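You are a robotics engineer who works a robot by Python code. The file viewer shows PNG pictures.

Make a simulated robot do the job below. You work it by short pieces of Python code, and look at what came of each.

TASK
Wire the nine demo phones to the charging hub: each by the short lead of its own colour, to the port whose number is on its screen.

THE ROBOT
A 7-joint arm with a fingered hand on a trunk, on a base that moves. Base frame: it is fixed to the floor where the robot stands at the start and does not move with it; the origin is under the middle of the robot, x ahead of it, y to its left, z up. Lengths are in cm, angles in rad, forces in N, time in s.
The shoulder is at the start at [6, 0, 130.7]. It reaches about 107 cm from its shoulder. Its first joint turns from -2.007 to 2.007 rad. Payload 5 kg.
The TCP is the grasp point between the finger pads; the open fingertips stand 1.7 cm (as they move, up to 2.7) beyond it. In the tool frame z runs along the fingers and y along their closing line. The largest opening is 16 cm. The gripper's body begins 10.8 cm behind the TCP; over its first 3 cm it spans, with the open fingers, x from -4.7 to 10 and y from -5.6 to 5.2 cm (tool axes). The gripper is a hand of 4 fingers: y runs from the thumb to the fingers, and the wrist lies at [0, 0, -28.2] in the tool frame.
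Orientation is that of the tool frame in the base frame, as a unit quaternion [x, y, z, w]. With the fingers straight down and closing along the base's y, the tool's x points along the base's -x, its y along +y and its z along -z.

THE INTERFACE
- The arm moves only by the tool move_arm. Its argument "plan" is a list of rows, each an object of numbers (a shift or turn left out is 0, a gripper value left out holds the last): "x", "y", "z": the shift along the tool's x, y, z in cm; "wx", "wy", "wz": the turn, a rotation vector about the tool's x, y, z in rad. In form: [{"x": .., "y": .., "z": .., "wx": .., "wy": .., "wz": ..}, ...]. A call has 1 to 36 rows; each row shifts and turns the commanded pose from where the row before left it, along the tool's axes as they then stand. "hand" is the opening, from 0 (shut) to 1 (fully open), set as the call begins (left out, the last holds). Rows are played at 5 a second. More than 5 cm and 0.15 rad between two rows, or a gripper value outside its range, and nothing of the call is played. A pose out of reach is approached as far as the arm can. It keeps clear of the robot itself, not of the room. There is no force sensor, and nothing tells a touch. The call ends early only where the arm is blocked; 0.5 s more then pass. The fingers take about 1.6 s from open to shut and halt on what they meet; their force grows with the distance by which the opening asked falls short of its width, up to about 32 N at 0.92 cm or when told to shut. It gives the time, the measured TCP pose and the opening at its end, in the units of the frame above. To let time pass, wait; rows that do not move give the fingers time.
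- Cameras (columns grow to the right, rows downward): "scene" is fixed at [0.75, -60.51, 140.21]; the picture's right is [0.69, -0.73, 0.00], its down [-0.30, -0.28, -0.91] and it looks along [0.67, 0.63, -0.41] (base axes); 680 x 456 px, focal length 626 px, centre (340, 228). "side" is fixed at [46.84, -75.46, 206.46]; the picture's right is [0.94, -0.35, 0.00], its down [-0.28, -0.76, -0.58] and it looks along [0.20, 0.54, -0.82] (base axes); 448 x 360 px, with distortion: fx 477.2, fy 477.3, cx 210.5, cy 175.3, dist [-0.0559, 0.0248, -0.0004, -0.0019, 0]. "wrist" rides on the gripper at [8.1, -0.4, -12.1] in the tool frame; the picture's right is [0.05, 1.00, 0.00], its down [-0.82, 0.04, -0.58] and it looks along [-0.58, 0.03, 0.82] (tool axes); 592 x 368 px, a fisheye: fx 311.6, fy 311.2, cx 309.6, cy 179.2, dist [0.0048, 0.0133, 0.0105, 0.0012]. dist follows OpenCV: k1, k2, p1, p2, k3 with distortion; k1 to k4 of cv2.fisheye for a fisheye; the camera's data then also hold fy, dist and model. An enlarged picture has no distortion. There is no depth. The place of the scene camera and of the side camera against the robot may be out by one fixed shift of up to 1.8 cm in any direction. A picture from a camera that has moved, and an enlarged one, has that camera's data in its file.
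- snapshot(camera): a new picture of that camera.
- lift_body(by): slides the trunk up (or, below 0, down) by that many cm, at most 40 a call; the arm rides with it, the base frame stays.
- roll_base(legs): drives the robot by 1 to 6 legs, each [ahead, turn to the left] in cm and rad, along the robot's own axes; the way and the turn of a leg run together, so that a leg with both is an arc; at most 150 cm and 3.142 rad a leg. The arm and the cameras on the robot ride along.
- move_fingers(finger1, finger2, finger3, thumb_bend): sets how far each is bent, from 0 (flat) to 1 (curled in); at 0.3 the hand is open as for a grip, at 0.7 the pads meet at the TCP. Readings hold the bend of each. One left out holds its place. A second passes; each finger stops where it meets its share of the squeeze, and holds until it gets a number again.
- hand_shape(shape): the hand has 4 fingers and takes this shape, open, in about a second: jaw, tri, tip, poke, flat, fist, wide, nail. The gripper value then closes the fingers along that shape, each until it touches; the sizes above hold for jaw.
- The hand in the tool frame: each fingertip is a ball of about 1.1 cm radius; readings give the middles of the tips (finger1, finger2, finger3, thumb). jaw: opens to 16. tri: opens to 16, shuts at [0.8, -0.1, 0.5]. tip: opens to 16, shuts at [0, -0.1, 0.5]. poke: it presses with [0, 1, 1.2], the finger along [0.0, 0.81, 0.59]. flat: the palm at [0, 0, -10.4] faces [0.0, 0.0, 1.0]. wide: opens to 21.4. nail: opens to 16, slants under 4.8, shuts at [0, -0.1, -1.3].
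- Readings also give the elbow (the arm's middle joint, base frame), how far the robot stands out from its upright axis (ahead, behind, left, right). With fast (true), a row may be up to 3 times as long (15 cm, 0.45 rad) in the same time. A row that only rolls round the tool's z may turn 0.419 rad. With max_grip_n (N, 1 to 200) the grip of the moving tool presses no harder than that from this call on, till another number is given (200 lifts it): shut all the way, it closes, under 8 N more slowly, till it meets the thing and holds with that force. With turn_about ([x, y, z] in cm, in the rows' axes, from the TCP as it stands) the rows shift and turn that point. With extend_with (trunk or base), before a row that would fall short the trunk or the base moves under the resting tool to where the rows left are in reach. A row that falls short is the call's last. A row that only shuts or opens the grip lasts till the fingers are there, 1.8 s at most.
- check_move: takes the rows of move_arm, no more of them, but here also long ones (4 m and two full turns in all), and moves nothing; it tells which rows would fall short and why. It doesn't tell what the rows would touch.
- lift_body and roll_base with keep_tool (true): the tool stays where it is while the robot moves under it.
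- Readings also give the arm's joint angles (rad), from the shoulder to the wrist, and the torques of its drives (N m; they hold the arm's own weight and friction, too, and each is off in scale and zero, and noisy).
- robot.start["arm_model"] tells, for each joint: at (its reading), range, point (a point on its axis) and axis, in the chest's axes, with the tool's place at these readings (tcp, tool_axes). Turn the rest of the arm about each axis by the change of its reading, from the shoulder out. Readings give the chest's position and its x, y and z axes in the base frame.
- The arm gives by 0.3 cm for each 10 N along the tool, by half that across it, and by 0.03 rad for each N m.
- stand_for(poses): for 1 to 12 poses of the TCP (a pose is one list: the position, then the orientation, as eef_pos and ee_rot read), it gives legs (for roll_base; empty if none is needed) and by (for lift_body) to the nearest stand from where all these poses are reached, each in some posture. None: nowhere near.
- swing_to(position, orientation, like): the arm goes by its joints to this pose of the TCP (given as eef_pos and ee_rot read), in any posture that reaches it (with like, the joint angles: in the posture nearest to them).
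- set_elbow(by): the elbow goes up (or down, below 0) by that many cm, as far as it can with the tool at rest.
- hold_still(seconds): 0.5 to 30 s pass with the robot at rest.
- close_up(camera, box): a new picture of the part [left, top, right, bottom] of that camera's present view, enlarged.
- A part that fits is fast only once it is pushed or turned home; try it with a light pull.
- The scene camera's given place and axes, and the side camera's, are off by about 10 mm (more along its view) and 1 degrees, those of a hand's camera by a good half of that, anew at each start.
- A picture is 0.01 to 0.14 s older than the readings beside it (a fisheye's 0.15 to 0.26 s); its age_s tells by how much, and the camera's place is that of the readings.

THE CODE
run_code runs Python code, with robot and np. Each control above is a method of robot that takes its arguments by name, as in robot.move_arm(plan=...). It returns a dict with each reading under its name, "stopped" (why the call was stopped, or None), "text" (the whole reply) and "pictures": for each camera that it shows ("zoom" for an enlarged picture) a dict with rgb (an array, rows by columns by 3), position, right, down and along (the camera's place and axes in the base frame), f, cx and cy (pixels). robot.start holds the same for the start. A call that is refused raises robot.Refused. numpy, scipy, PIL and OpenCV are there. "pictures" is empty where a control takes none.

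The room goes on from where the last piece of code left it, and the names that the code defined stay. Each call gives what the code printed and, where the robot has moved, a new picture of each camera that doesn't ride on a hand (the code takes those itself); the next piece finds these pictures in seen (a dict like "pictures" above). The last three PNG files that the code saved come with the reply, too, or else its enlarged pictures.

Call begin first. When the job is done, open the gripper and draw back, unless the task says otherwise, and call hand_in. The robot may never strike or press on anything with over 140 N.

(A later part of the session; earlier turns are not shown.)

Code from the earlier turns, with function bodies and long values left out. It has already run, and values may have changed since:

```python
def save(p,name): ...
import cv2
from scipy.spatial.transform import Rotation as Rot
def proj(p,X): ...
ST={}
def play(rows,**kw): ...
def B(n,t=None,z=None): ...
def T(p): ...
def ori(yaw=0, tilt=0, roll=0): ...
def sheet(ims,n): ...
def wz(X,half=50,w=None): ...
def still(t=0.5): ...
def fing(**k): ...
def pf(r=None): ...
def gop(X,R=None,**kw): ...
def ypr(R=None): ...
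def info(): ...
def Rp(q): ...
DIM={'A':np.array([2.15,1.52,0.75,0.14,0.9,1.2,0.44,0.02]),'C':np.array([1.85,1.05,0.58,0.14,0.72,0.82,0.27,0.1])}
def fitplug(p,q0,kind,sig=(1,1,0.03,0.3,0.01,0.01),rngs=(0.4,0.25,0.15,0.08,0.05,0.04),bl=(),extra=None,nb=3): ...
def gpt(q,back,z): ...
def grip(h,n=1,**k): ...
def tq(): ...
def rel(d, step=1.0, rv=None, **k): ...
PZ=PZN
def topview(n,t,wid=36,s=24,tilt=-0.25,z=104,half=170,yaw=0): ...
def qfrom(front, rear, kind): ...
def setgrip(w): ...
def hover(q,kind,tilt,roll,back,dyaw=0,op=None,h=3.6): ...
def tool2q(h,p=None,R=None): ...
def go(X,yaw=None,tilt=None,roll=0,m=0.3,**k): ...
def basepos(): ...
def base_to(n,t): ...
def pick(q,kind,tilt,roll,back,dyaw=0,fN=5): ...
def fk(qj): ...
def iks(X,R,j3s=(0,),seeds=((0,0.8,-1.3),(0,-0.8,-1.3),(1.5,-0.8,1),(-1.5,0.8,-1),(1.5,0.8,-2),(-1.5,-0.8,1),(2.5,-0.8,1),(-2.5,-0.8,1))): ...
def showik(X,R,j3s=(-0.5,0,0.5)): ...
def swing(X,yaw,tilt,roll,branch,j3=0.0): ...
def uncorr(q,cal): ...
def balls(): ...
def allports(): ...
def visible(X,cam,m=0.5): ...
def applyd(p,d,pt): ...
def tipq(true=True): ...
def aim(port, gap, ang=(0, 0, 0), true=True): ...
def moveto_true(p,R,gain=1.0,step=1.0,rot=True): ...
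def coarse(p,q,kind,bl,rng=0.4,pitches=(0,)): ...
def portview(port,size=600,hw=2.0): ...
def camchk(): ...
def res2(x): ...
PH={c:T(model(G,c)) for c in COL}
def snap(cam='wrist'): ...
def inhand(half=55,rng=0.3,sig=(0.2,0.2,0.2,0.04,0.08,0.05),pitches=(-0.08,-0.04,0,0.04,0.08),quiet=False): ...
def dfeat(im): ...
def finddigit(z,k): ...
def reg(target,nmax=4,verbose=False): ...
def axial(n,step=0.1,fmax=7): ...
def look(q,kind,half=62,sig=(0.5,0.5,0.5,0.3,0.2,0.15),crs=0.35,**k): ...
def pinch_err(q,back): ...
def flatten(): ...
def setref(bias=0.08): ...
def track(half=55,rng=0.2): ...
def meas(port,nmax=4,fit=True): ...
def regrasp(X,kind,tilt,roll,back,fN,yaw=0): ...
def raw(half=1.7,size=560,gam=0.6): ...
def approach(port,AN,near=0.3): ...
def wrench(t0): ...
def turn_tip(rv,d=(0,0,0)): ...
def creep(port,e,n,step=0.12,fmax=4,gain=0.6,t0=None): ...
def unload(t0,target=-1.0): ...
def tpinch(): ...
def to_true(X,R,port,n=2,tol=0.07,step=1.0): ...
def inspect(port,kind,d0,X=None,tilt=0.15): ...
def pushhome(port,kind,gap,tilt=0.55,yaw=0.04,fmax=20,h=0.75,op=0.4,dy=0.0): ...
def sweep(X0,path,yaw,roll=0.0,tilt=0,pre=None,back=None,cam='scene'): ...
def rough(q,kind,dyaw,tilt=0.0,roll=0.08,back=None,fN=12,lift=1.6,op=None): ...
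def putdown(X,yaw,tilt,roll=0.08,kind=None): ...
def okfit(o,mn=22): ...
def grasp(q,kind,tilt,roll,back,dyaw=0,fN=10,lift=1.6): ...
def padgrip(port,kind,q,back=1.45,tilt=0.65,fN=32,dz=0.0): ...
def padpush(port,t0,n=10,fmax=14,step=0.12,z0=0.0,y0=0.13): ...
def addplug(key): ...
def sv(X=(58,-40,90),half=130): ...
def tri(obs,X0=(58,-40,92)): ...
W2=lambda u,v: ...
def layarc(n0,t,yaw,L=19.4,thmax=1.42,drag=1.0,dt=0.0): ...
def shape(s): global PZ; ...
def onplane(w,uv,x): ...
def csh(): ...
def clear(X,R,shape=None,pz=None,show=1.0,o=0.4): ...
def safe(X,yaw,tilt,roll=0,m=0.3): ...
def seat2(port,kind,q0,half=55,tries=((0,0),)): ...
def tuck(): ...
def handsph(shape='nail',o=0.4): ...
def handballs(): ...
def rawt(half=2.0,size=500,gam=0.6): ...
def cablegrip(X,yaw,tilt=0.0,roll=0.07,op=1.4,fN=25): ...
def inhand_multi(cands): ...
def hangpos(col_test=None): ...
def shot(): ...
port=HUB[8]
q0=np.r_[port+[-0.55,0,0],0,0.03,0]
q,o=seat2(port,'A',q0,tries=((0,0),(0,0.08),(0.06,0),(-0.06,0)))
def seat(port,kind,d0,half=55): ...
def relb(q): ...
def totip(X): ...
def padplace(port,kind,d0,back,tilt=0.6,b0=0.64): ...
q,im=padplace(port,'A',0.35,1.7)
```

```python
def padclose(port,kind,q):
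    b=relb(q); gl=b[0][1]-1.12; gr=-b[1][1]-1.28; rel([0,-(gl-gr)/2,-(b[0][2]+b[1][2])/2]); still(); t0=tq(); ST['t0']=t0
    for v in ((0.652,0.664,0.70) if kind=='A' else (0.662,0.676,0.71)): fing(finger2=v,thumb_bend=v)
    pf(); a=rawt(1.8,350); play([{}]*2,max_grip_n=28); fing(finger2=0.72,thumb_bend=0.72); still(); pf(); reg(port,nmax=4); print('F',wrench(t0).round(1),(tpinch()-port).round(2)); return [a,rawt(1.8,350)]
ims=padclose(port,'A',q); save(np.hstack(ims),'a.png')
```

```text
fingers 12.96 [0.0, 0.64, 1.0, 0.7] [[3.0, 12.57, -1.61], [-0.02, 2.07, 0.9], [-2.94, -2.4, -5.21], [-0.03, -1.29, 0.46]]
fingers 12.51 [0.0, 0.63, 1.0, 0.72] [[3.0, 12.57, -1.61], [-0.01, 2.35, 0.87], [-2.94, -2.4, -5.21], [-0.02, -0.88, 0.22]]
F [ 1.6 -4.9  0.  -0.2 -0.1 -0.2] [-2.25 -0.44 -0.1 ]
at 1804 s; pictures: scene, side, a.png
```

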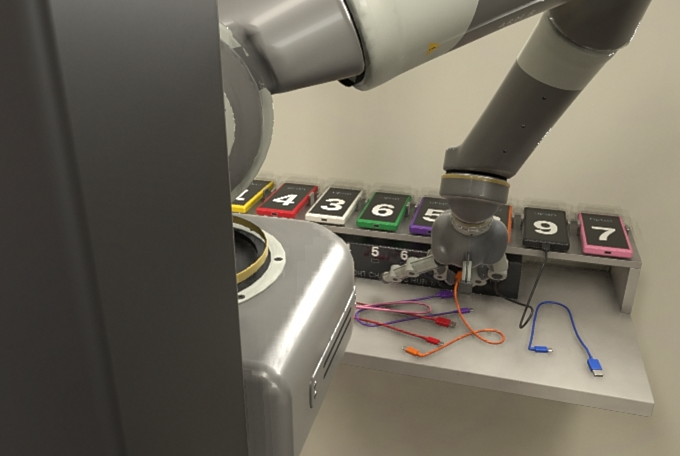

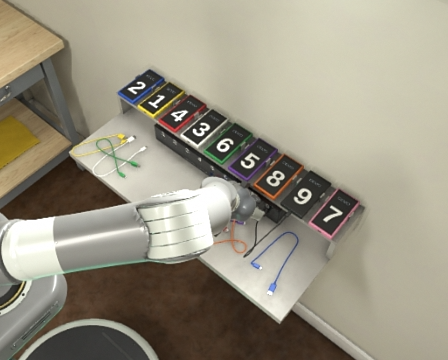

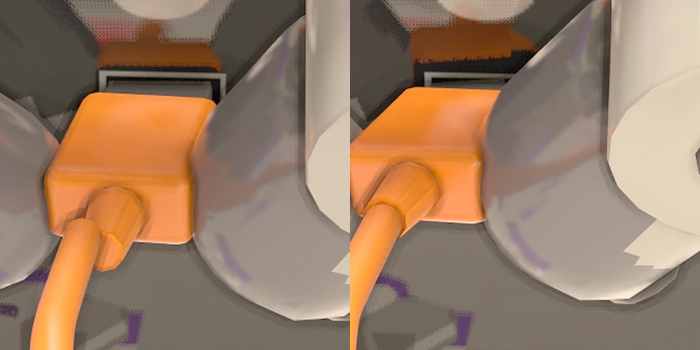

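```python
t0=ST['t0']
for i in range(3):
    rel([0.03,-0.25,0.02]); still(); reg(port,nmax=4); print('F',wrench(t0).round(1),(tpinch()-port).round(2))
pf()
def plugview(port,kind,half=1.9,size=400,gam=0.6):
    w=snap(); X=port+[-1.5,0,0]-T(ST['d'][:3]); z=wz(X,48,w); c=proj(z,B(X))[0]; k=size/(2*half*z['f']/15.3)
    M=np.array([[k,0,size/2-k*c[0]],[0,k,size/2-k*c[1]]]); im=cv2.warpAffine(z['rgb'],M,(size,size),flags=cv2.INTER_CUBIC)[::-1,::-1]
    im=im.astype(float)/max(np.percentile(im,99),1); return (np.clip(im,0,1)**gam*255).astype(np.uint8)
q,o=seat(port,'A',0.3); print(relb(q)); save(np.hstack([o['im'],plugview(port,'A')]),'a.png')
```

```text
F [-1.9 -4.3 -1.5  0.  -0.3 -0.1] [-2.22 -0.52 -0.08]
F [-2.  -2.9 -0.6  0.1 -0.2 -0. ] [-2.19 -0.67 -0.15]
F [-2.  -1.  -2.   0.1 -0.3 -0. ] [-2.16 -0.79 -0.14]
fingers 12.16 [0.0, 0.61, 1.0, 0.74] [[3.0, 12.57, -1.61], [-0.06, 2.64, 0.94], [-2.94, -2.4, -5.21], [0.0, -0.56, 0.14]]
gap to face 0.37 (in 0.53) ang [0.04 0.08 0.02] fit 23/23
[array([-1.51,  2.04, -0.28]), array([-2.02, -1.16,  0.35])]
at 1806 s; pictures: scene, side, a.png
```

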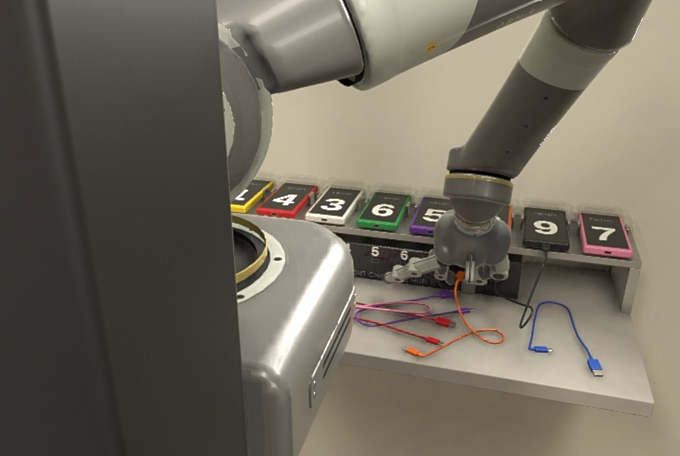

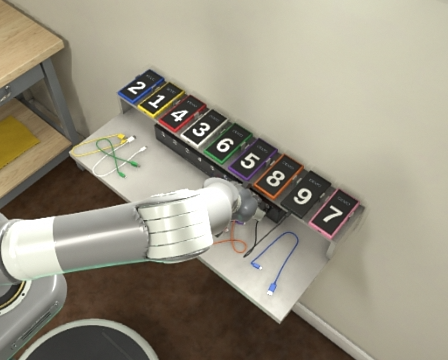

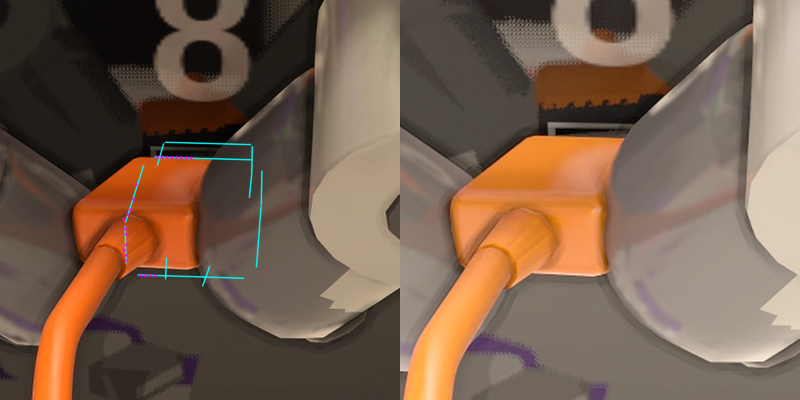

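```python
fing(thumb_bend=0.645); fing(finger2=0.60); pf(); still(); ims=[plugview(port,'A')]
R=ori(0.02,0.6,0.03); X=port+[-2.2,-0.03,-0.08]; to_true(X,R,port,n=4,tol=0.06,step=0.4); print((tpinch()-port).round(2)); ims.append(plugview(port,'A'))
fing(thumb_bend=0.657); pf(); play([{}],max_grip_n=12); t0=tq(); ST['t0']=t0
for v in (0.63,0.65,0.68):
    fing(finger2=v); pf()
reg(port); print('F',wrench(t0).round(1),(tpinch()-port).round(2)); ims.append(plugview(port,'A')); save(np.hstack(ims),'a.png')
```

```text
fingers 14.1 [0.0, 0.6, 1.0, 0.65] [[3.0, 12.57, -1.61], [-0.03, 3.06, 0.6], [-2.94, -2.4, -5.21], [-0.07, -2.49, 0.58]]
[-2.16 -0.04 -0.08]
fingers 13.87 [0.0, 0.6, 1.0, 0.65] [[3.0, 12.57, -1.61], [-0.03, 3.06, 0.6], [-2.94, -2.4, -5.21], [0.11, -2.28, 0.4]]
fingers 13.87 [0.0, 0.63, 1.0, 0.65] [[3.0, 12.57, -1.61], [0.04, 2.53, 0.6], [-2.94, -2.4, -5.21], [0.11, -2.28, 0.4]]
fingers 13.87 [0.0, 0.65, 1.0, 0.65] [[3.0, 12.57, -1.61], [-0.03, 2.1, 0.6], [-2.94, -2.4, -5.21], [0.11, -2.28, 0.4]]
fingers 13.87 [0.0, 0.68, 1.0, 0.65] [[3.0, 12.57, -1.61], [-0.01, 1.44, 0.68], [-2.94, -2.4, -5.21], [0.11, -2.28, 0.4]]
F [-1.6  1.4  1.8 -0.   0.1  0. ] [-2.18  0.03 -0.08]
at 1818 s; pictures: scene, side, a.png
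```

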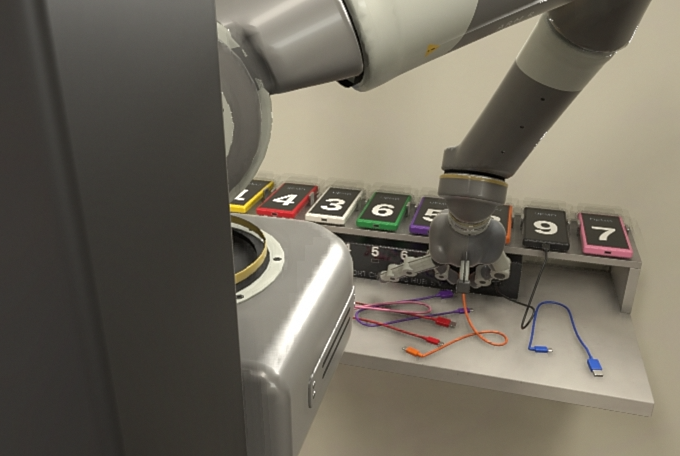

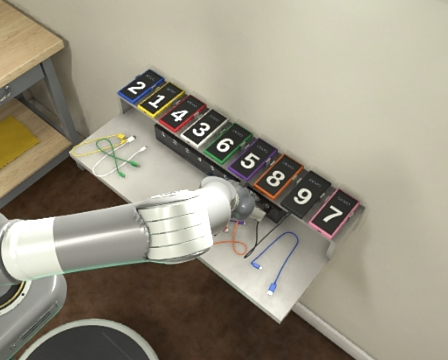

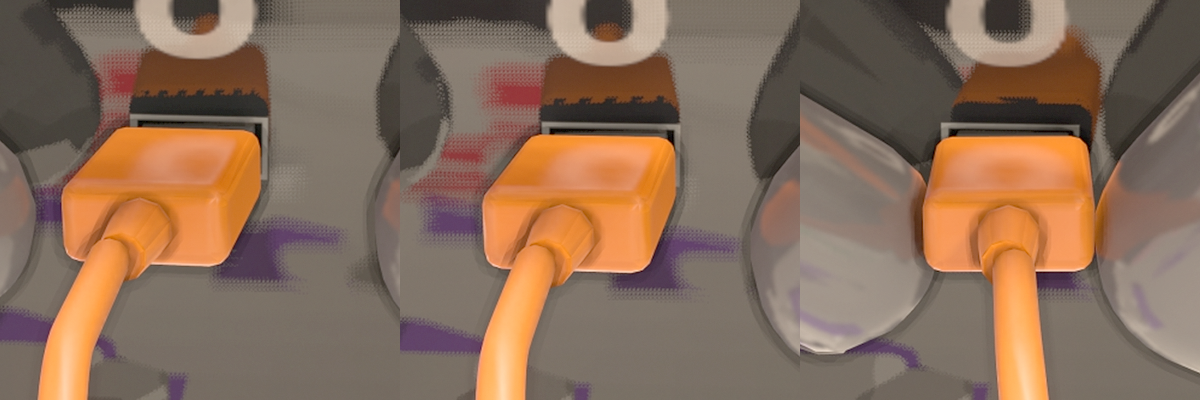

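```python
play([{}],max_grip_n=32); fing(thumb_bend=0.672); pf(); fing(finger2=0.72); still(); pf(); reg(port); print('F',wrench(t0).round(1),(tpinch()-port).round(2)); ims=[plugview(port,'A')]
q,o=seat(port,'A',0.35); print(relb(q)); ims.append(o['im']); save(np.hstack(ims),'a.png')
```

```text
fingers 13.36 [0.0, 0.67, 1.0, 0.67] [[3.0, 12.57, -1.61], [0.02, 1.7, 0.74], [-2.94, -2.4, -5.21], [0.0, -1.81, 0.26]]
fingers 13.54 [0.0, 0.68, 1.0, 0.67] [[3.0, 12.57, -1.61], [0.02, 1.4, 0.51], [-2.94, -2.4, -5.21], [0.02, -1.99, 0.58]]
F [-0.3  1.  -0.4 -0.2 -0.2 -0.1] [-2.13  0.04 -0.15]
gap to face 0.40 (in 0.50) ang [ 0.04 -0.01 -0.02] fit 37/46
[array([-1.71,  1.64, -0.16]), array([-1.75, -1.75, -0.37])]
at 1822 s; pictures: scene, side, a.png
```

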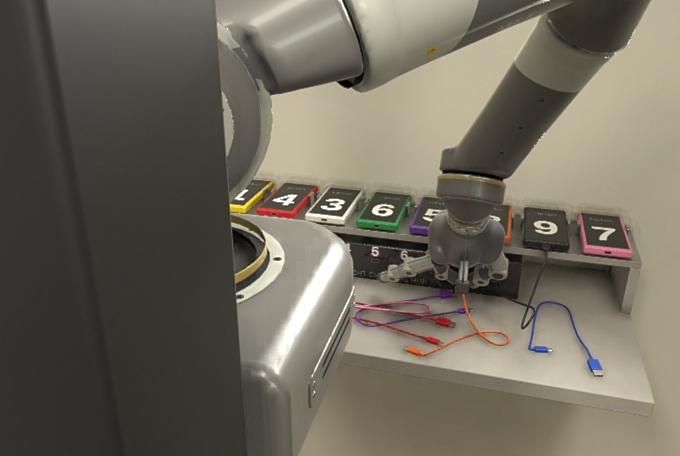

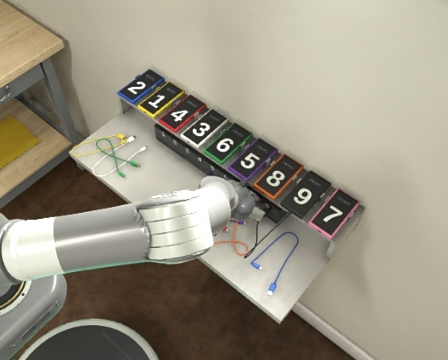

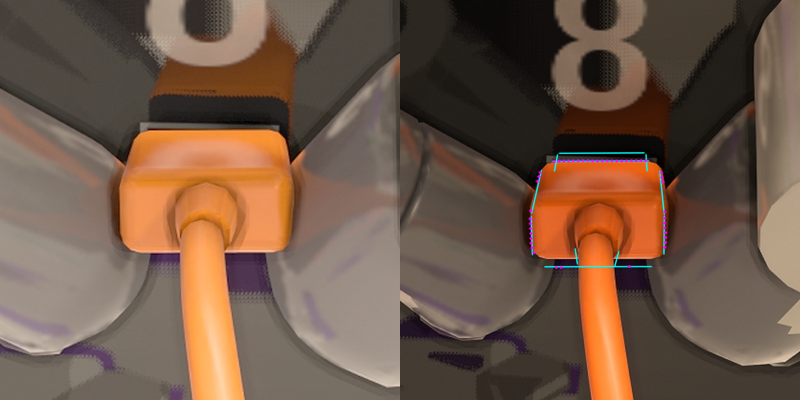

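```python
def padpush(port,kind,t0,n=10,fmax=14,step=0.14,z0=0.0,y0=0.13):
    ims=[]
    for i in range(n):
        e=tpinch()-port-[0,y0,z0]; rel([step,np.clip(-0.3*e[1],-.04,.04),np.clip(-0.3*e[2],-.04,.04)]); still(); f=wrench(t0); reg(port,nmax=4); print('F',f[:3].round(1),(tpinch()-port).round(2),ST['nobs'],'%.3f'%ST['rms']); ims.append(plugview(port,kind,size=300))
        if f[0]<-fmax: break
    return ims
ims=padpush(port,'A',t0,n=12,fmax=17,z0=-0.22,y0=0.1); save(sheet(ims,4),'a.png')
```

```text
F [-2.6 -0.3  0.3] [-2.11 -0.03 -0.17] 4 0.008
F [-4.3 -0.4 -0.1] [-2.08 -0.01 -0.19] 4 0.008
F [-7.5  0.9  1.2] [-2.03  0.02 -0.21] 4 0.007
F [-6.7 -0.3  0.7] [-1.84  0.06 -0.15] 4 0.008
F [-5.3 -0.1 -0.4] [-1.63  0.1  -0.18] 4 0.007
F [-7.3 -1.7 -0.9] [-1.58  0.07 -0.24] 4 0.008
F [-9.2  0.4  0.6] [-1.55  0.24 -0.2 ] 4 0.007
F [-10.1  -0.7  -2.1] [-1.54  0.13 -0.22] 4 0.007
F [-10.7   0.6  -4.2] [-1.51  0.16 -0.24] 4 0.005
F [-12.2  -0.8  -4.9] [-1.43 -0.02 -0.32] 3 0.009
F [-16.3   2.6  -4.4] [-1.39  0.18 -0.32] 4 0.006
F [-16.1   3.5  -6.2] [-1.24  0.43 -0.32] 4 0.006
at 1835 s; pictures: scene, side, a.png
```

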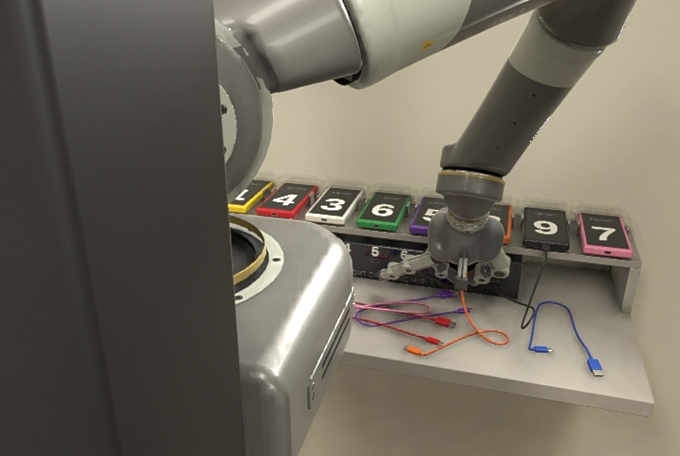

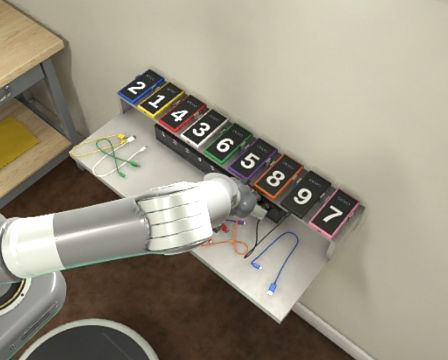

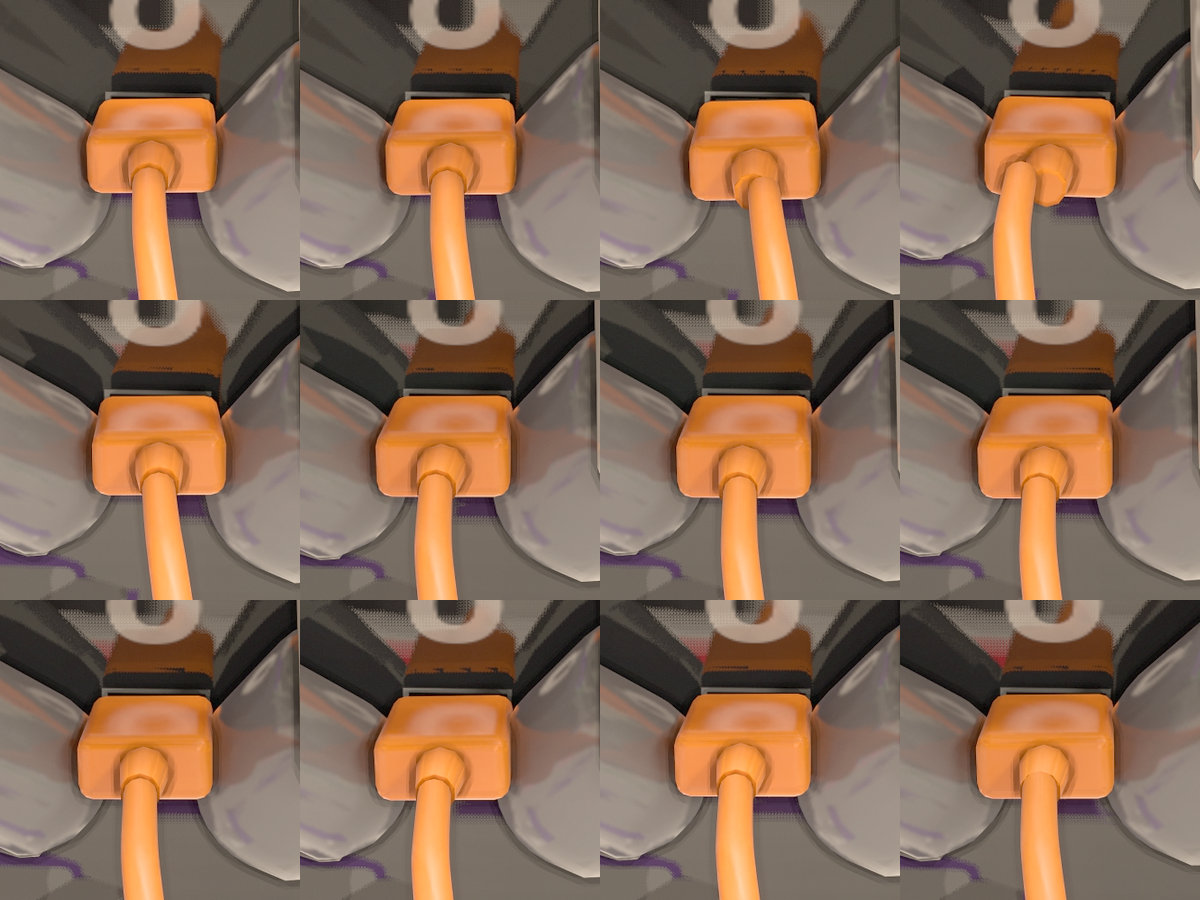

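```python
unload(t0); pf(); fing(finger2=0.63,thumb_bend=0.63); rel([-0.8,0,0.6],0.4); rel([-1.0,0,2.0],0.8); still(); q,o=seat(port,'A',0.6); save(np.hstack([o['im'],plugview(port,'A')]),'a.png')
```

```text
unloaded [-4.2 -0.4  2.3 -0.   0.  -0.1]
fingers 13.56 [0.0, 0.68, 1.0, 0.67] [[3.0, 12.57, -1.61], [0.02, 1.38, 0.7], [-2.94, -2.4, -5.21], [0.01, -1.97, 0.5]]
gap to face 0.49 (in 0.41) ang [-0.02 -0.02  0.02] fit 61/63
at 1843 s; pictures: scene, side, a.png
```

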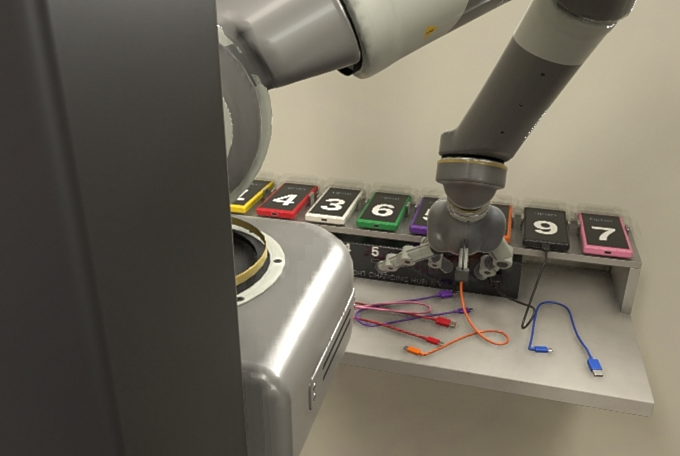

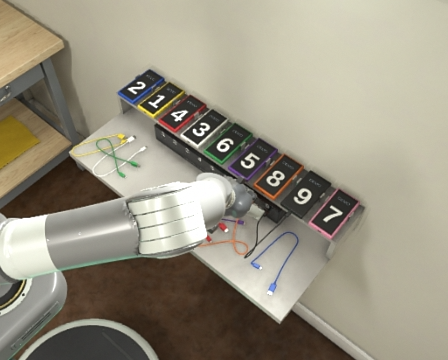

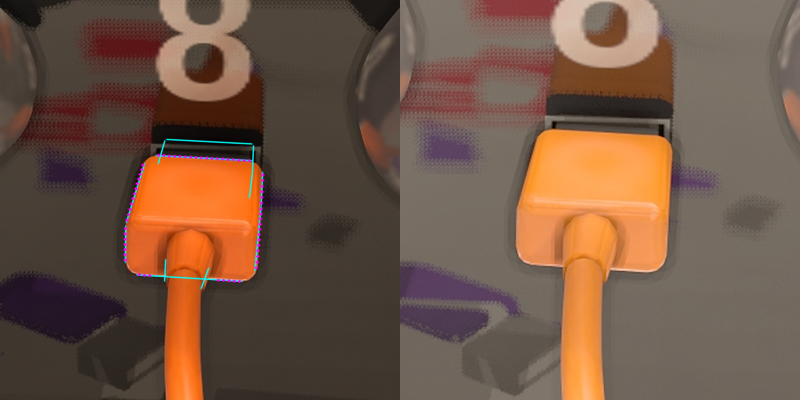

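```python
def ballpush(port,kind,q,op=0.6,fmax=17,tilt=0.6,n=14):
    L=DIM[kind][0]; R=ori(0.03,tilt,0.04); c=q[:3]-L*Rp(q)[:,0]; X=c+[-1.35,0.05,0.0]
    print(clear(X,R,o=0.7,show=0.5),clear(port+[-L-0.7,0,0],R,o=0.0,show=0.5))
    to_true(X+[-0.3,0,1.6],R,port,n=1,step=1.2); to_true(X,R,port,n=3,tol=0.06,step=0.6); grip(op/16,max_grip_n=200); still(); pf(); reg(port); print('start',(tpinch()-port).round(2)); ims=[plugview(port,kind,size=300)]
    rel([0.1,0,0]); still(); t0=tq(); ST['t0']=t0; reg(port); y0,z0=(X-port)[1:]; g0=port[0]-q[0]
    for i in range(n):
        e=tpinch()-port; s=np.clip((e[0]+L+0.85+g0)/g0,0,1); e=e-[0,y0+(0.05-y0)*s,z0*(1-s)]
        rel([0.16,np.clip(-0.3*e[1],-.04,.04),np.clip(-0.3*e[2],-.04,.04)]); still(); f=wrench(t0); reg(port); e=tpinch()-port; print('F',f[:3].round(1),e.round(2),ST['nobs'],'%.3f'%ST['rms'])
        if i%2 or f[0]<-fmax: ims.append(plugview(port,kind,size=300))
        if f[0]<-fmax or e[0]>-L-0.3: break
    pf(); return ims
ST['yaw']=0; go([60,-47,97],0,0.5,0,step=2); ST['shape']='tip'; grip(2.4/16,max_grip_n=200); still(1.5); setgrip(2.2); pf()
go(port+[-5.5,0.3,4],0.03,0.6,0.04,step=2); still()
ims=ballpush(port,'A',q); save(sheet(ims,4),'a.png')
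```

```text
tip 2.1 [0.05, 0.69, 0.05, 0.65] [[2.94, 11.94, -1.03], [0.03, 1.4, 0.44], [-3.02, 12.1, -1.01], [-0.05, -2.13, 0.35]]
[] []
tip 0.52 [0.01, 0.68, 0.06, 0.69] [[2.97, 12.47, -1.49], [0.0, 1.44, 0.76], [-3.01, 11.91, -0.91], [0.04, -1.59, 0.45]]
start [-4.03  0.06  0.11]
F [-1.3 -0.2  0.5] [-3.78  0.1   0.13] 4 0.010
F [-3.5 -0.   1.3] [-3.69  0.09  0.14] 4 0.008
F [-4.2 -0.9  0.1] [-3.59 -0.01  0.15] 4 0.007
F [-5.7 -1.  -1.2] [-3.54 -0.05  0.15] 4 0.008
F [-7.4 -1.9 -0.5] [-3.43 -0.12  0.04] 4 0.007
F [-10.7  -2.5  -0.6] [-3.39 -0.14  0.13] 4 0.009
F [-12.1  -3.8  -1.5] [-3.27 -0.17  0.01] 4 0.009
F [-14.7  -4.2  -0. ] [-3.23 -0.17 -0.02] 4 0.009
F [-12.3  -2.3   0.1] [-2.92  0.01  0.03] 4 0.010
F [-11.8  -2.2  -2.7] [-2.87  0.04  0.04] 4 0.009
F [-16.9  -2.2  -0.8] [-2.84  0.05  0.03] 4 0.008
F [-7.6 -2.4 -0.9] [-2.19  0.02  0.06] 4 0.008
tip 0.74 [0.01, 0.67, 0.02, 0.68] [[2.97, 12.47, -1.49], [0.0, 1.59, 0.7], [-3.01, 12.29, -1.35], [0.04, -1.95, 0.52]]
at 1870 s; pictures: scene, side, a.png
```

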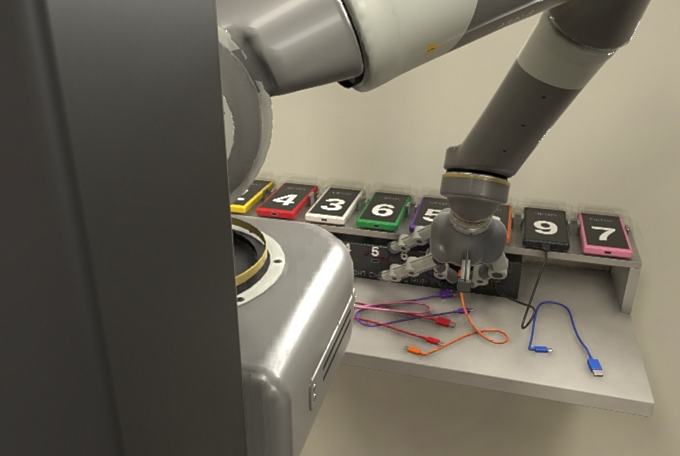

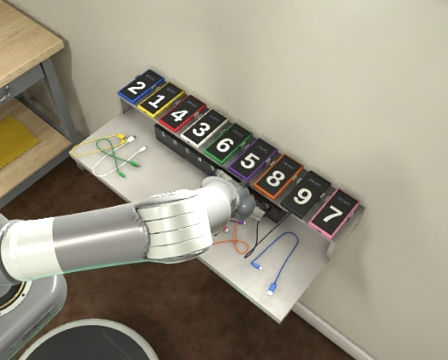

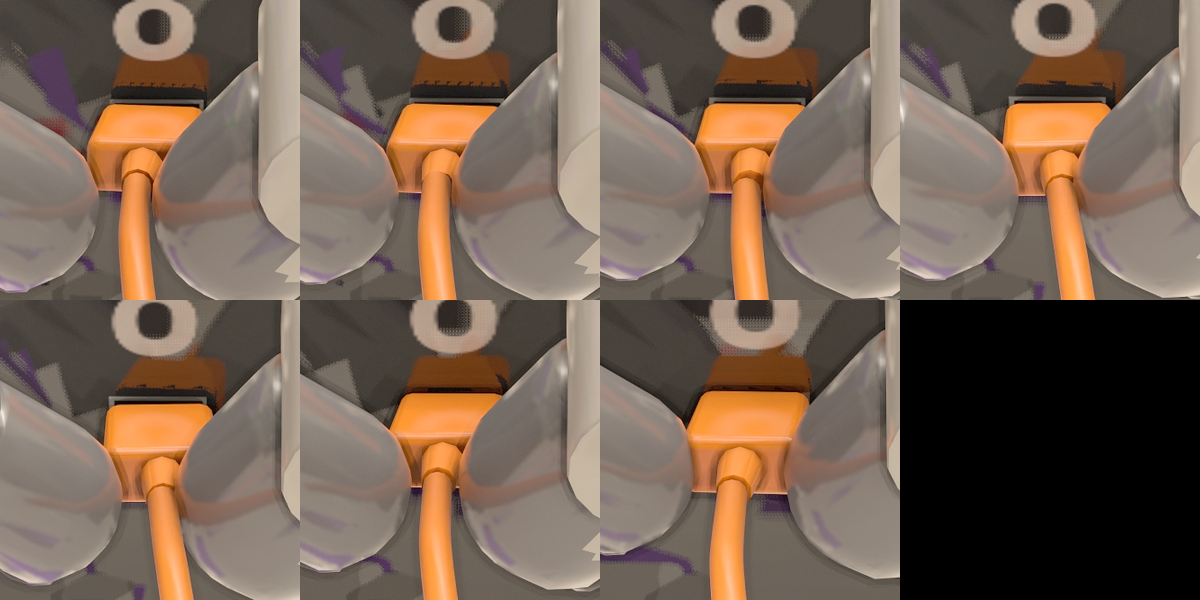

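```python
grip(2.2/16,max_grip_n=200); rel([-1.2,0,0.3],0.5); rel([-1,0,2.5],1); still(); ST['yaw']=0
im=inspect(port,'A',0.9); addplug(8)
go([54,-44,105],0,0.1,0); shape('nail'); setgrip(14); im2=topview(54,-42,wid=40,s=24,z=106,half=190); save(im,'a.png'); save(im2,'b.png')
```

```text
gap to face 0.01 (in 0.89) ang [-0.01 -0.   -0.01] fit 66/66
nail 15.98 [0.01, 0.3, 0.02, 0.29] [[2.97, 12.47, -1.49], [-0.01, 9.04, 0.64], [-3.0, 12.42, -1.44], [0.04, -9.27, 0.41]]
at 1884 s; pictures: scene, side, a.png, b.png
```

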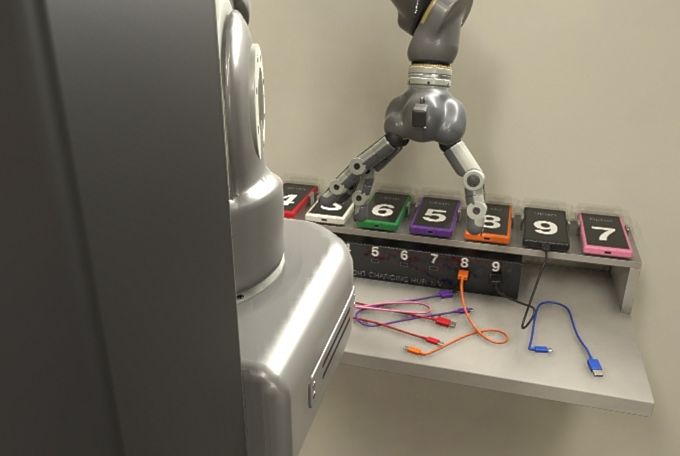

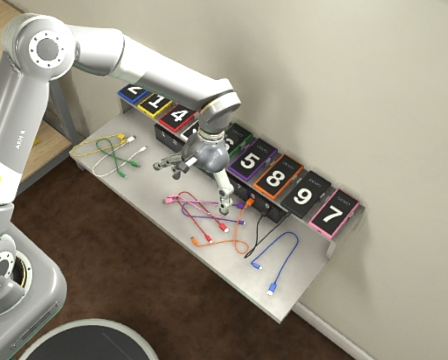

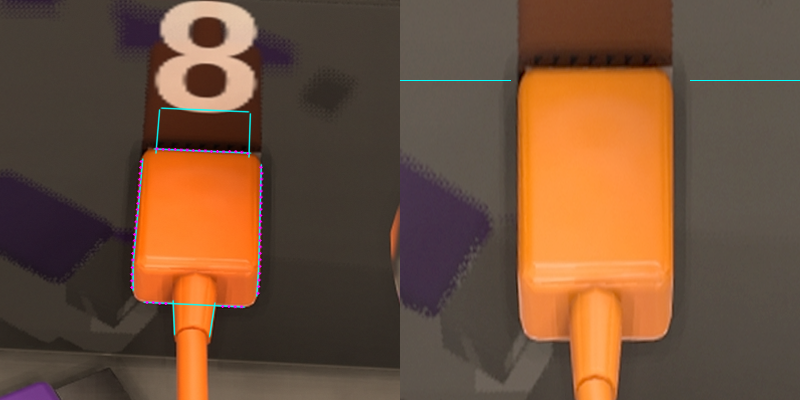

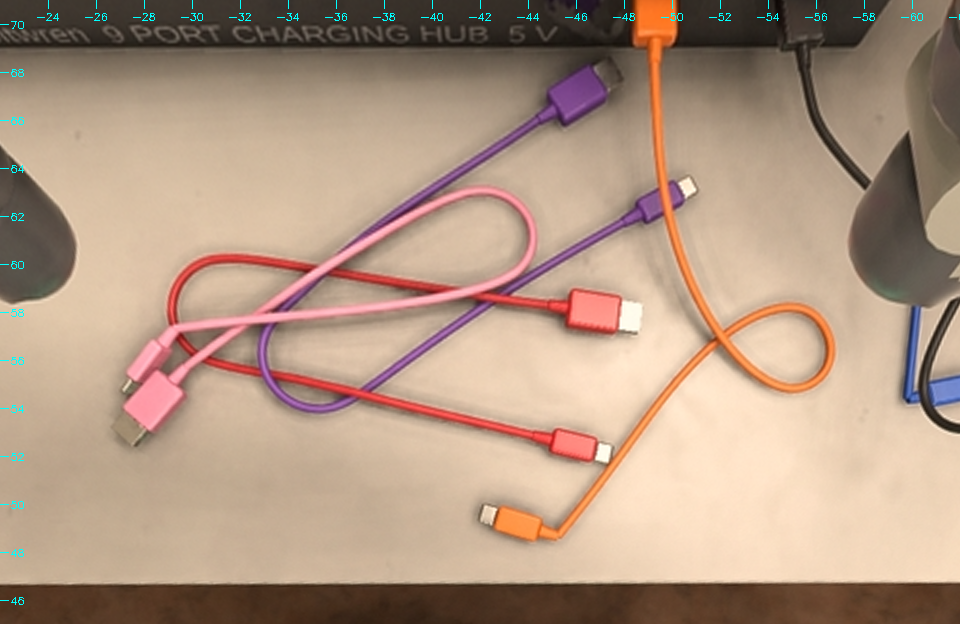

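```python
q=qfrom((481,513),(539,530),'C'); print(q); ST['yaw']=0
showik(gpt(q,1.7,86.5),ori(1.58,0.45,0.05),j3s=(-0.5,0))
setgrip(2.0); go([49,-44,102],1.58,0.45,0.05); info()
q,o=hover(q,'C',0.45,0.05,1.65,dyaw=0.3,op=2.0); okfit(o)
im=grasp(q,'C',0.45,0.05,1.65,dyaw=0.3); save(im,'a.png'); info()
```

```text
[ 49.43  -42.708  85.39    1.286  -0.03    0.   ]
[ 0.07  1.15 -0.5   1.78  0.85  1.14  1.49] margin 0.79
[ 0.07  1.15 -0.5   1.78 -1.67 -1.14 -1.04] margin 0.79
[0.48 1.05 0.   1.78 0.42 0.78 1.91] margin 0.79
[ 0.48  1.05  0.    1.78 -2.31 -0.78 -0.82] margin 0.55
pinch [ 48.951 -43.968 101.896] yaw,tilt,roll [1.587 0.448 0.058] j [0.389, 0.709, -0.103, 1.899, -2.286, -1.047, -0.627] t 1890.1
clearance []
plug [ 49.38 -42.59  85.22   1.27  -0.01  -0.02] fit 63/68 balls [-2.54  1.72  3.49] [-1.25 -2.39  3.35]
plug [ 49.56 -42.48  85.32   1.27  -0.    -0.02] fit 66/72 balls [-2.32  1.98  1.96] [-1.09 -2.15  1.8 ]
touch [ 49.167 -43.998  86.357] [-0.33   0.555  4.312]
plug [ 49.56 -42.75  85.09   1.3   -0.    -0.01] fit 62/67 balls [-2.08  1.98  1.27] [-1.04 -2.19  1.15]
nail 0.22 [0.21, 0.74, 0.2, 0.59] [[2.99, 10.22, 0.02], [0.08, 0.96, -1.05], [-3.07, 10.3, 0.06], [0.0, -1.71, -1.41]]
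in hand: tilt 0.450 yaw -0.002 roll -0.039 pos [-0.61  -0.304  0.28 ] fit 32 30 0.0035 balls [-1.2   1.23  0.95] [-1.28 -1.46  1.2 ]
pinch [ 49.132 -44.233  87.814] yaw,tilt,roll [1.567 0.453 0.053] j [0.447, 1.012, -0.038, 1.799, -2.255, -0.817, -0.826] t 1906.6
at 1907 s; pictures: scene, side, a.png
```

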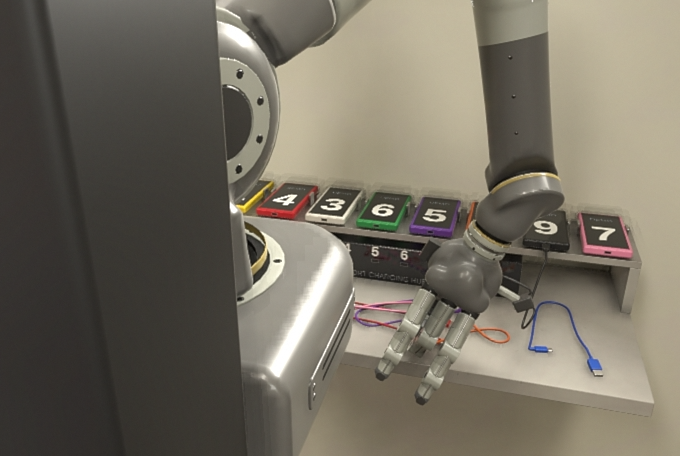

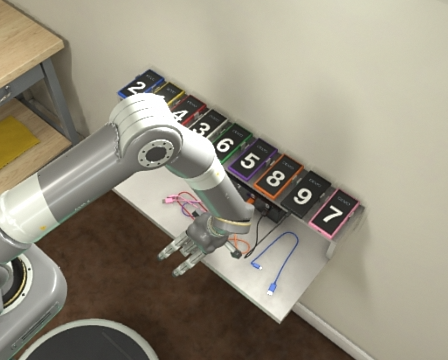

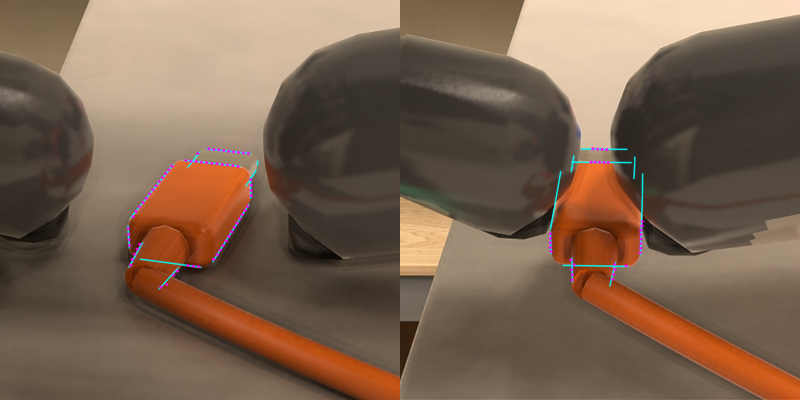

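```python
ST['yaw']=ypr()[0]
go([51,-45,94],1.2,0.45,0.05,step=1.2); go([57,-50,97],0,0.4,0.04,step=1.2,astep=0.1); play([{}]*2,max_grip_n=32); still(); flatten(); q,o=inhand(); a=o['im']
setref(0.0); port=PH['orange']; AN=(0.0,0.0,0.0)
p,R=aim(port,-0.4,ang=AN); print(ypr(R),clear(T(p+R@PZ),R,o=0.1,show=0.8))
p,R=aim(port,3.5,ang=AN); gop(T(p+R@PZ),R,step=1.5); still()
e=approach(port,AN); b=portview(port,size=400,hw=1.5)
save(np.hstack([a,b]),'a.png')
```

```text
fingers 12.88 [0.02, 0.74, 0.01, 0.59] [[3.01, 12.38, -1.51], [0.08, 0.96, -1.05], [-3.0, 12.66, -1.59], [0.02, -1.58, -1.28]]
in hand: tilt 0.438 yaw 0.008 roll -0.050 pos [-0.515 -0.297  0.185] fit 27 25 0.0035 balls [-1.05  1.22  0.93] [-1.12 -1.33  1.03]
[-0.008  0.438  0.05 ] [('f2', 'phones', 0.31), ('th', 'phones', 0.21)]
tip [-3.52 -0.07 -0.08] ang [-0.    0.01 -0.01] | out 0.55 tilt 0.438 fit 0/0 reg 4 0.002
hand [-0.008  0.438  0.05 ] []
tip [-0.89  0.03  0.08] ang [ 0.01 -0.    0.  ] | out 0.55 tilt 0.438 fit 0/0 reg 4 0.009
tip [-0.24 -0.03 -0.05] ang [ 0.01 -0.01  0.01] | out 0.55 tilt 0.438 fit 0/0 reg 4 0.006
at 1918 s; pictures: scene, side, a.png
```

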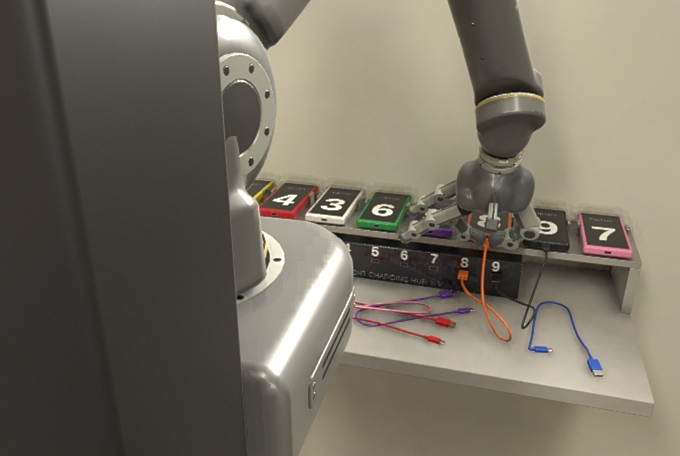

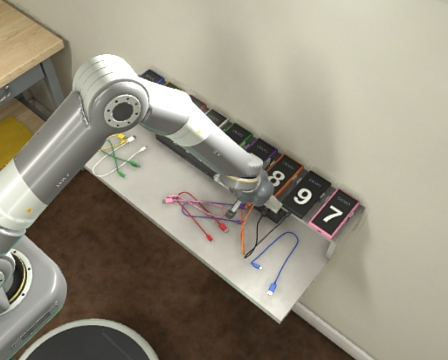

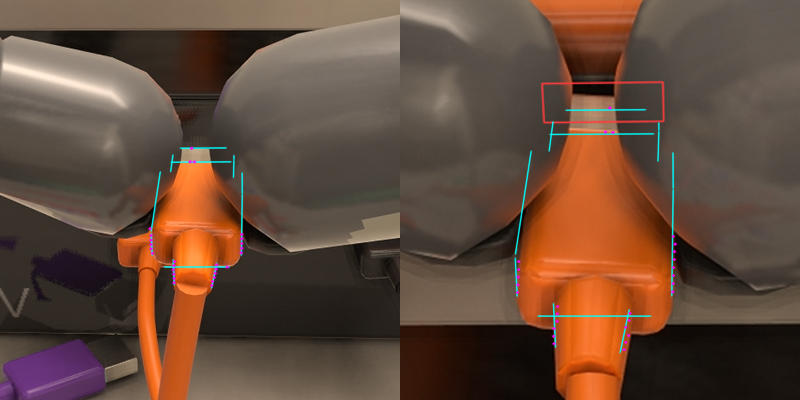

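```python
rel([-2.5,0,0],1); still(); h0=ST['hand']
def hvar(h,dp,back=1.2):
    p,R=h; D=Rot.from_euler('y',-dp).as_matrix(); c=p-R[:,0]*back; R1=R@D; return (c+R1[:,0]*back,R1)
q,o=inhand_multi([hvar(h0,dp) for dp in (0,0.06,0.12,0.18)]); a=o['im']; still(2); q,o=inhand(); pf()
save(np.hstack([a,o['im'],raw(half=1.5,size=400)]),'a.png')
```

```text
in hand: tilt 0.314 yaw 0.007 roll -0.049 pos [-0.488 -0.316  0.074] fit 33 33 0.0045 balls [-0.88  1.24  0.95] [-0.91 -1.31  1.07]
in hand: tilt 0.312 yaw 0.005 roll -0.048 pos [-0.493 -0.318  0.08 ] fit 33 33 0.0043 balls [-0.89  1.24  0.96] [-0.91 -1.31  1.07]
fingers 13.04 [0.01, 0.74, 0.0, 0.59] [[2.96, 12.56, -1.76], [0.08, 0.96, -1.05], [-3.0, 12.66, -1.59], [0.02, -1.58, -1.28]]
at 1922 s; pictures: scene, side, a.png
```

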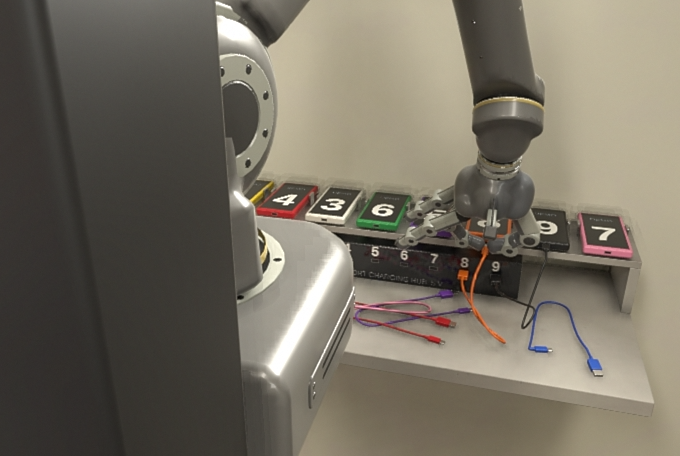

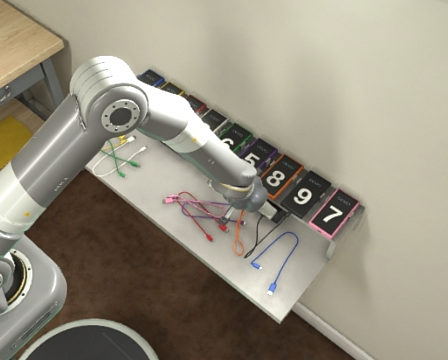

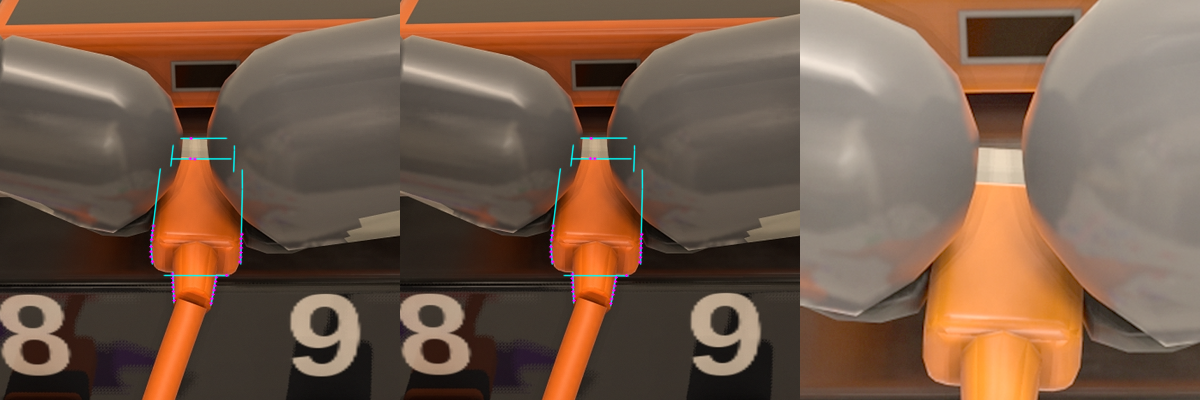

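```python
setref(0.1); e=approach(port,AN,near=0.35); b=portview(port,size=280,hw=1.5)
def creep(port,e,n,step=0.12,fmax=4,gain=0.6,t0=None,half=1.3):
    ST['t0']=tq() if t0 is None else t0; ims=[]
    for i in range(n):
        g=gain if e[0]<0.0 else gain/3
        rel([step,-g*e[1],-g*e[2]]); still(); f=wrench(ST['t0']); x0=e[0]
        w=snap(); q=tool2q(ST['hand']); ST['o']=dict(z=wz(q[:3]-0.7*Rp(q)[:,0],55,w),good=0,n=0); reg(port); e=tipq()[0]-port
        print('F',f[:3].round(1),'Mz %.2f'%f[5],'tip',e.round(2),'reg %d %.3f'%(ST['nobs'],ST['rms'])); ims.append(raw(half=half,size=280))
        if f[0]<-fmax or (e[0]-x0>step+0.13 and x0>-0.05): break
    return e,ims
e,ims=creep(port,e,10,step=0.11,fmax=7.0)
save(sheet([b]+ims,4),'a.png')
```

```text
tip [-2.68 -0.08  0.08] ang [-0.    0.12  0.01] | out 0.45 tilt 0.312 fit 0/0 reg 4 0.007
hand [-0.005  0.312  0.048] []
tip [-0.81  0.01 -0.04] ang [-0.  0.  0.] | out 0.45 tilt 0.312 fit 0/0 reg 4 0.005
tip [-0.4   0.02  0.05] ang [-0.  0.  0.] | out 0.45 tilt 0.312 fit 0/0 reg 4 0.006
F [-0.5  0.4  0.3] Mz -0.03 tip [-0.3   0.04  0.04] reg 4 0.005
F [-0.8  0.8  0.6] Mz 0.02 tip [-0.2  -0.01  0.05] reg 4 0.006
F [-1.2 -0.2  1.9] Mz -0.03 tip [-0.16 -0.02  0.04] reg 4 0.005
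F [-4.2  0.7  1. ] Mz -0.01 tip [-0.07 -0.02  0.04] reg 4 0.006
F [-5.7  0.8  2.1] Mz -0.00 tip [-0.07 -0.02  0.04] reg 4 0.006
F [-7.5  0.7  2.6] Mz 0.01 tip [-0.03 -0.03  0.03] reg 4 0.005
at 1929 s; pictures: scene, side, a.png
```

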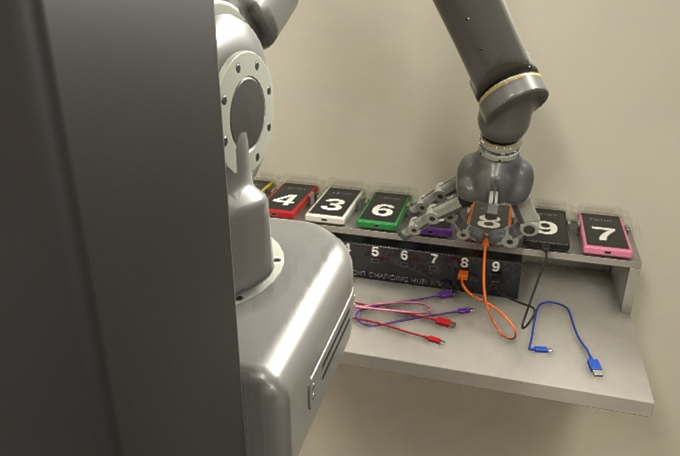

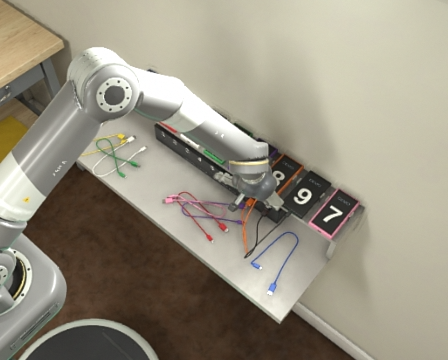

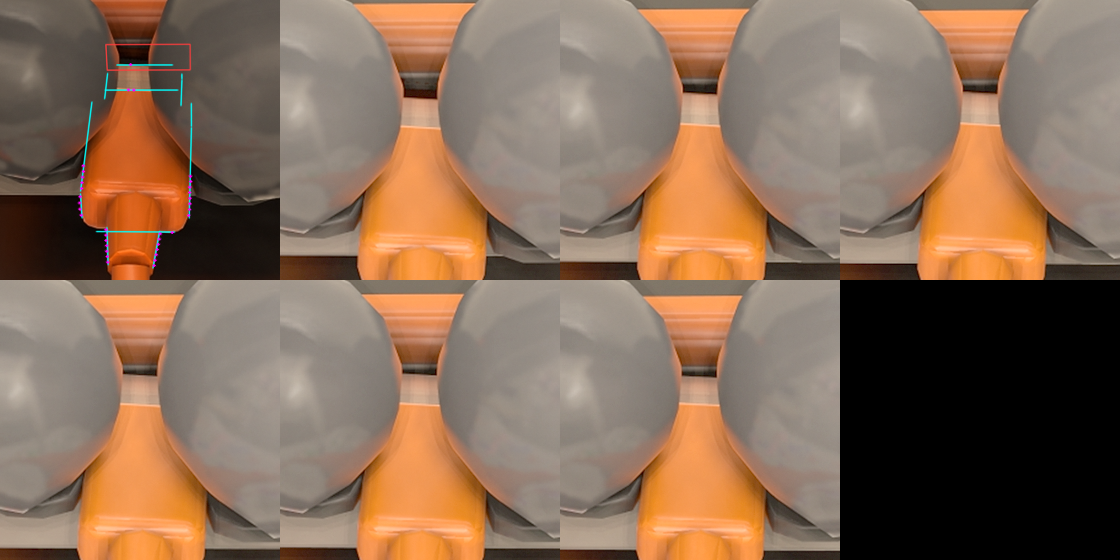

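```python
def shellpx(size=300,half=0.6):
    w=snap(); tp=tipq(False)[0]; z=wz(tp,45,w); c=proj(z,B(tp))[0]; k=size/(2*half*z['f']/15.3)
    M=np.array([[k,0,size/2-k*c[0]],[0,k,size/2-k*c[1]]]); im=cv2.warpAffine(z['rgb'],M,(size,size),flags=cv2.INTER_CUBIC)[::-1,::-1]
    im=im.astype(float)/max(np.percentile(im,99),1); return (np.clip(im,0,1)**0.6*255).astype(np.uint8)
t0=ST['t0']; ims=[shellpx()]
for d in ([0,0,0.1],[0,0.1,0],[0,0.08,0],[0,-0.2,0],[0,-0.12,0],[0,-0.06,0],[0,0.2,0]):
    rel(d); still(); f=wrench(t0); reg(port); print(d,f[:3].round(1),(tipq()[0]-port).round(2)); ims.append(shellpx())
save(sheet(ims,4),'a.png')
```

```text
[0, 0, 0.1] [-8.6  1.5  1.5] [-0.01 -0.02  0.04]
[0, 0.1, 0] [-6.8 -0.5  0.6] [-0.01 -0.02  0.05]
[0, 0.08, 0] [-6.2 -2.3 -0.2] [-0.01 -0.01  0.05]
[0, -0.2, 0] [-7.2  0.1  0.3] [ 0.01 -0.02  0.05]
[0, -0.12, 0] [-8.7  2.5  1. ] [ 0.02 -0.02  0.04]
[0, -0.06, 0] [-8.5  2.7  1.2] [ 0.03 -0.03  0.04]
[0, 0.2, 0] [-7.5  0.8  1.6] [ 0.04 -0.03  0.03]
at 1936 s; pictures: scene, side, a.png
```

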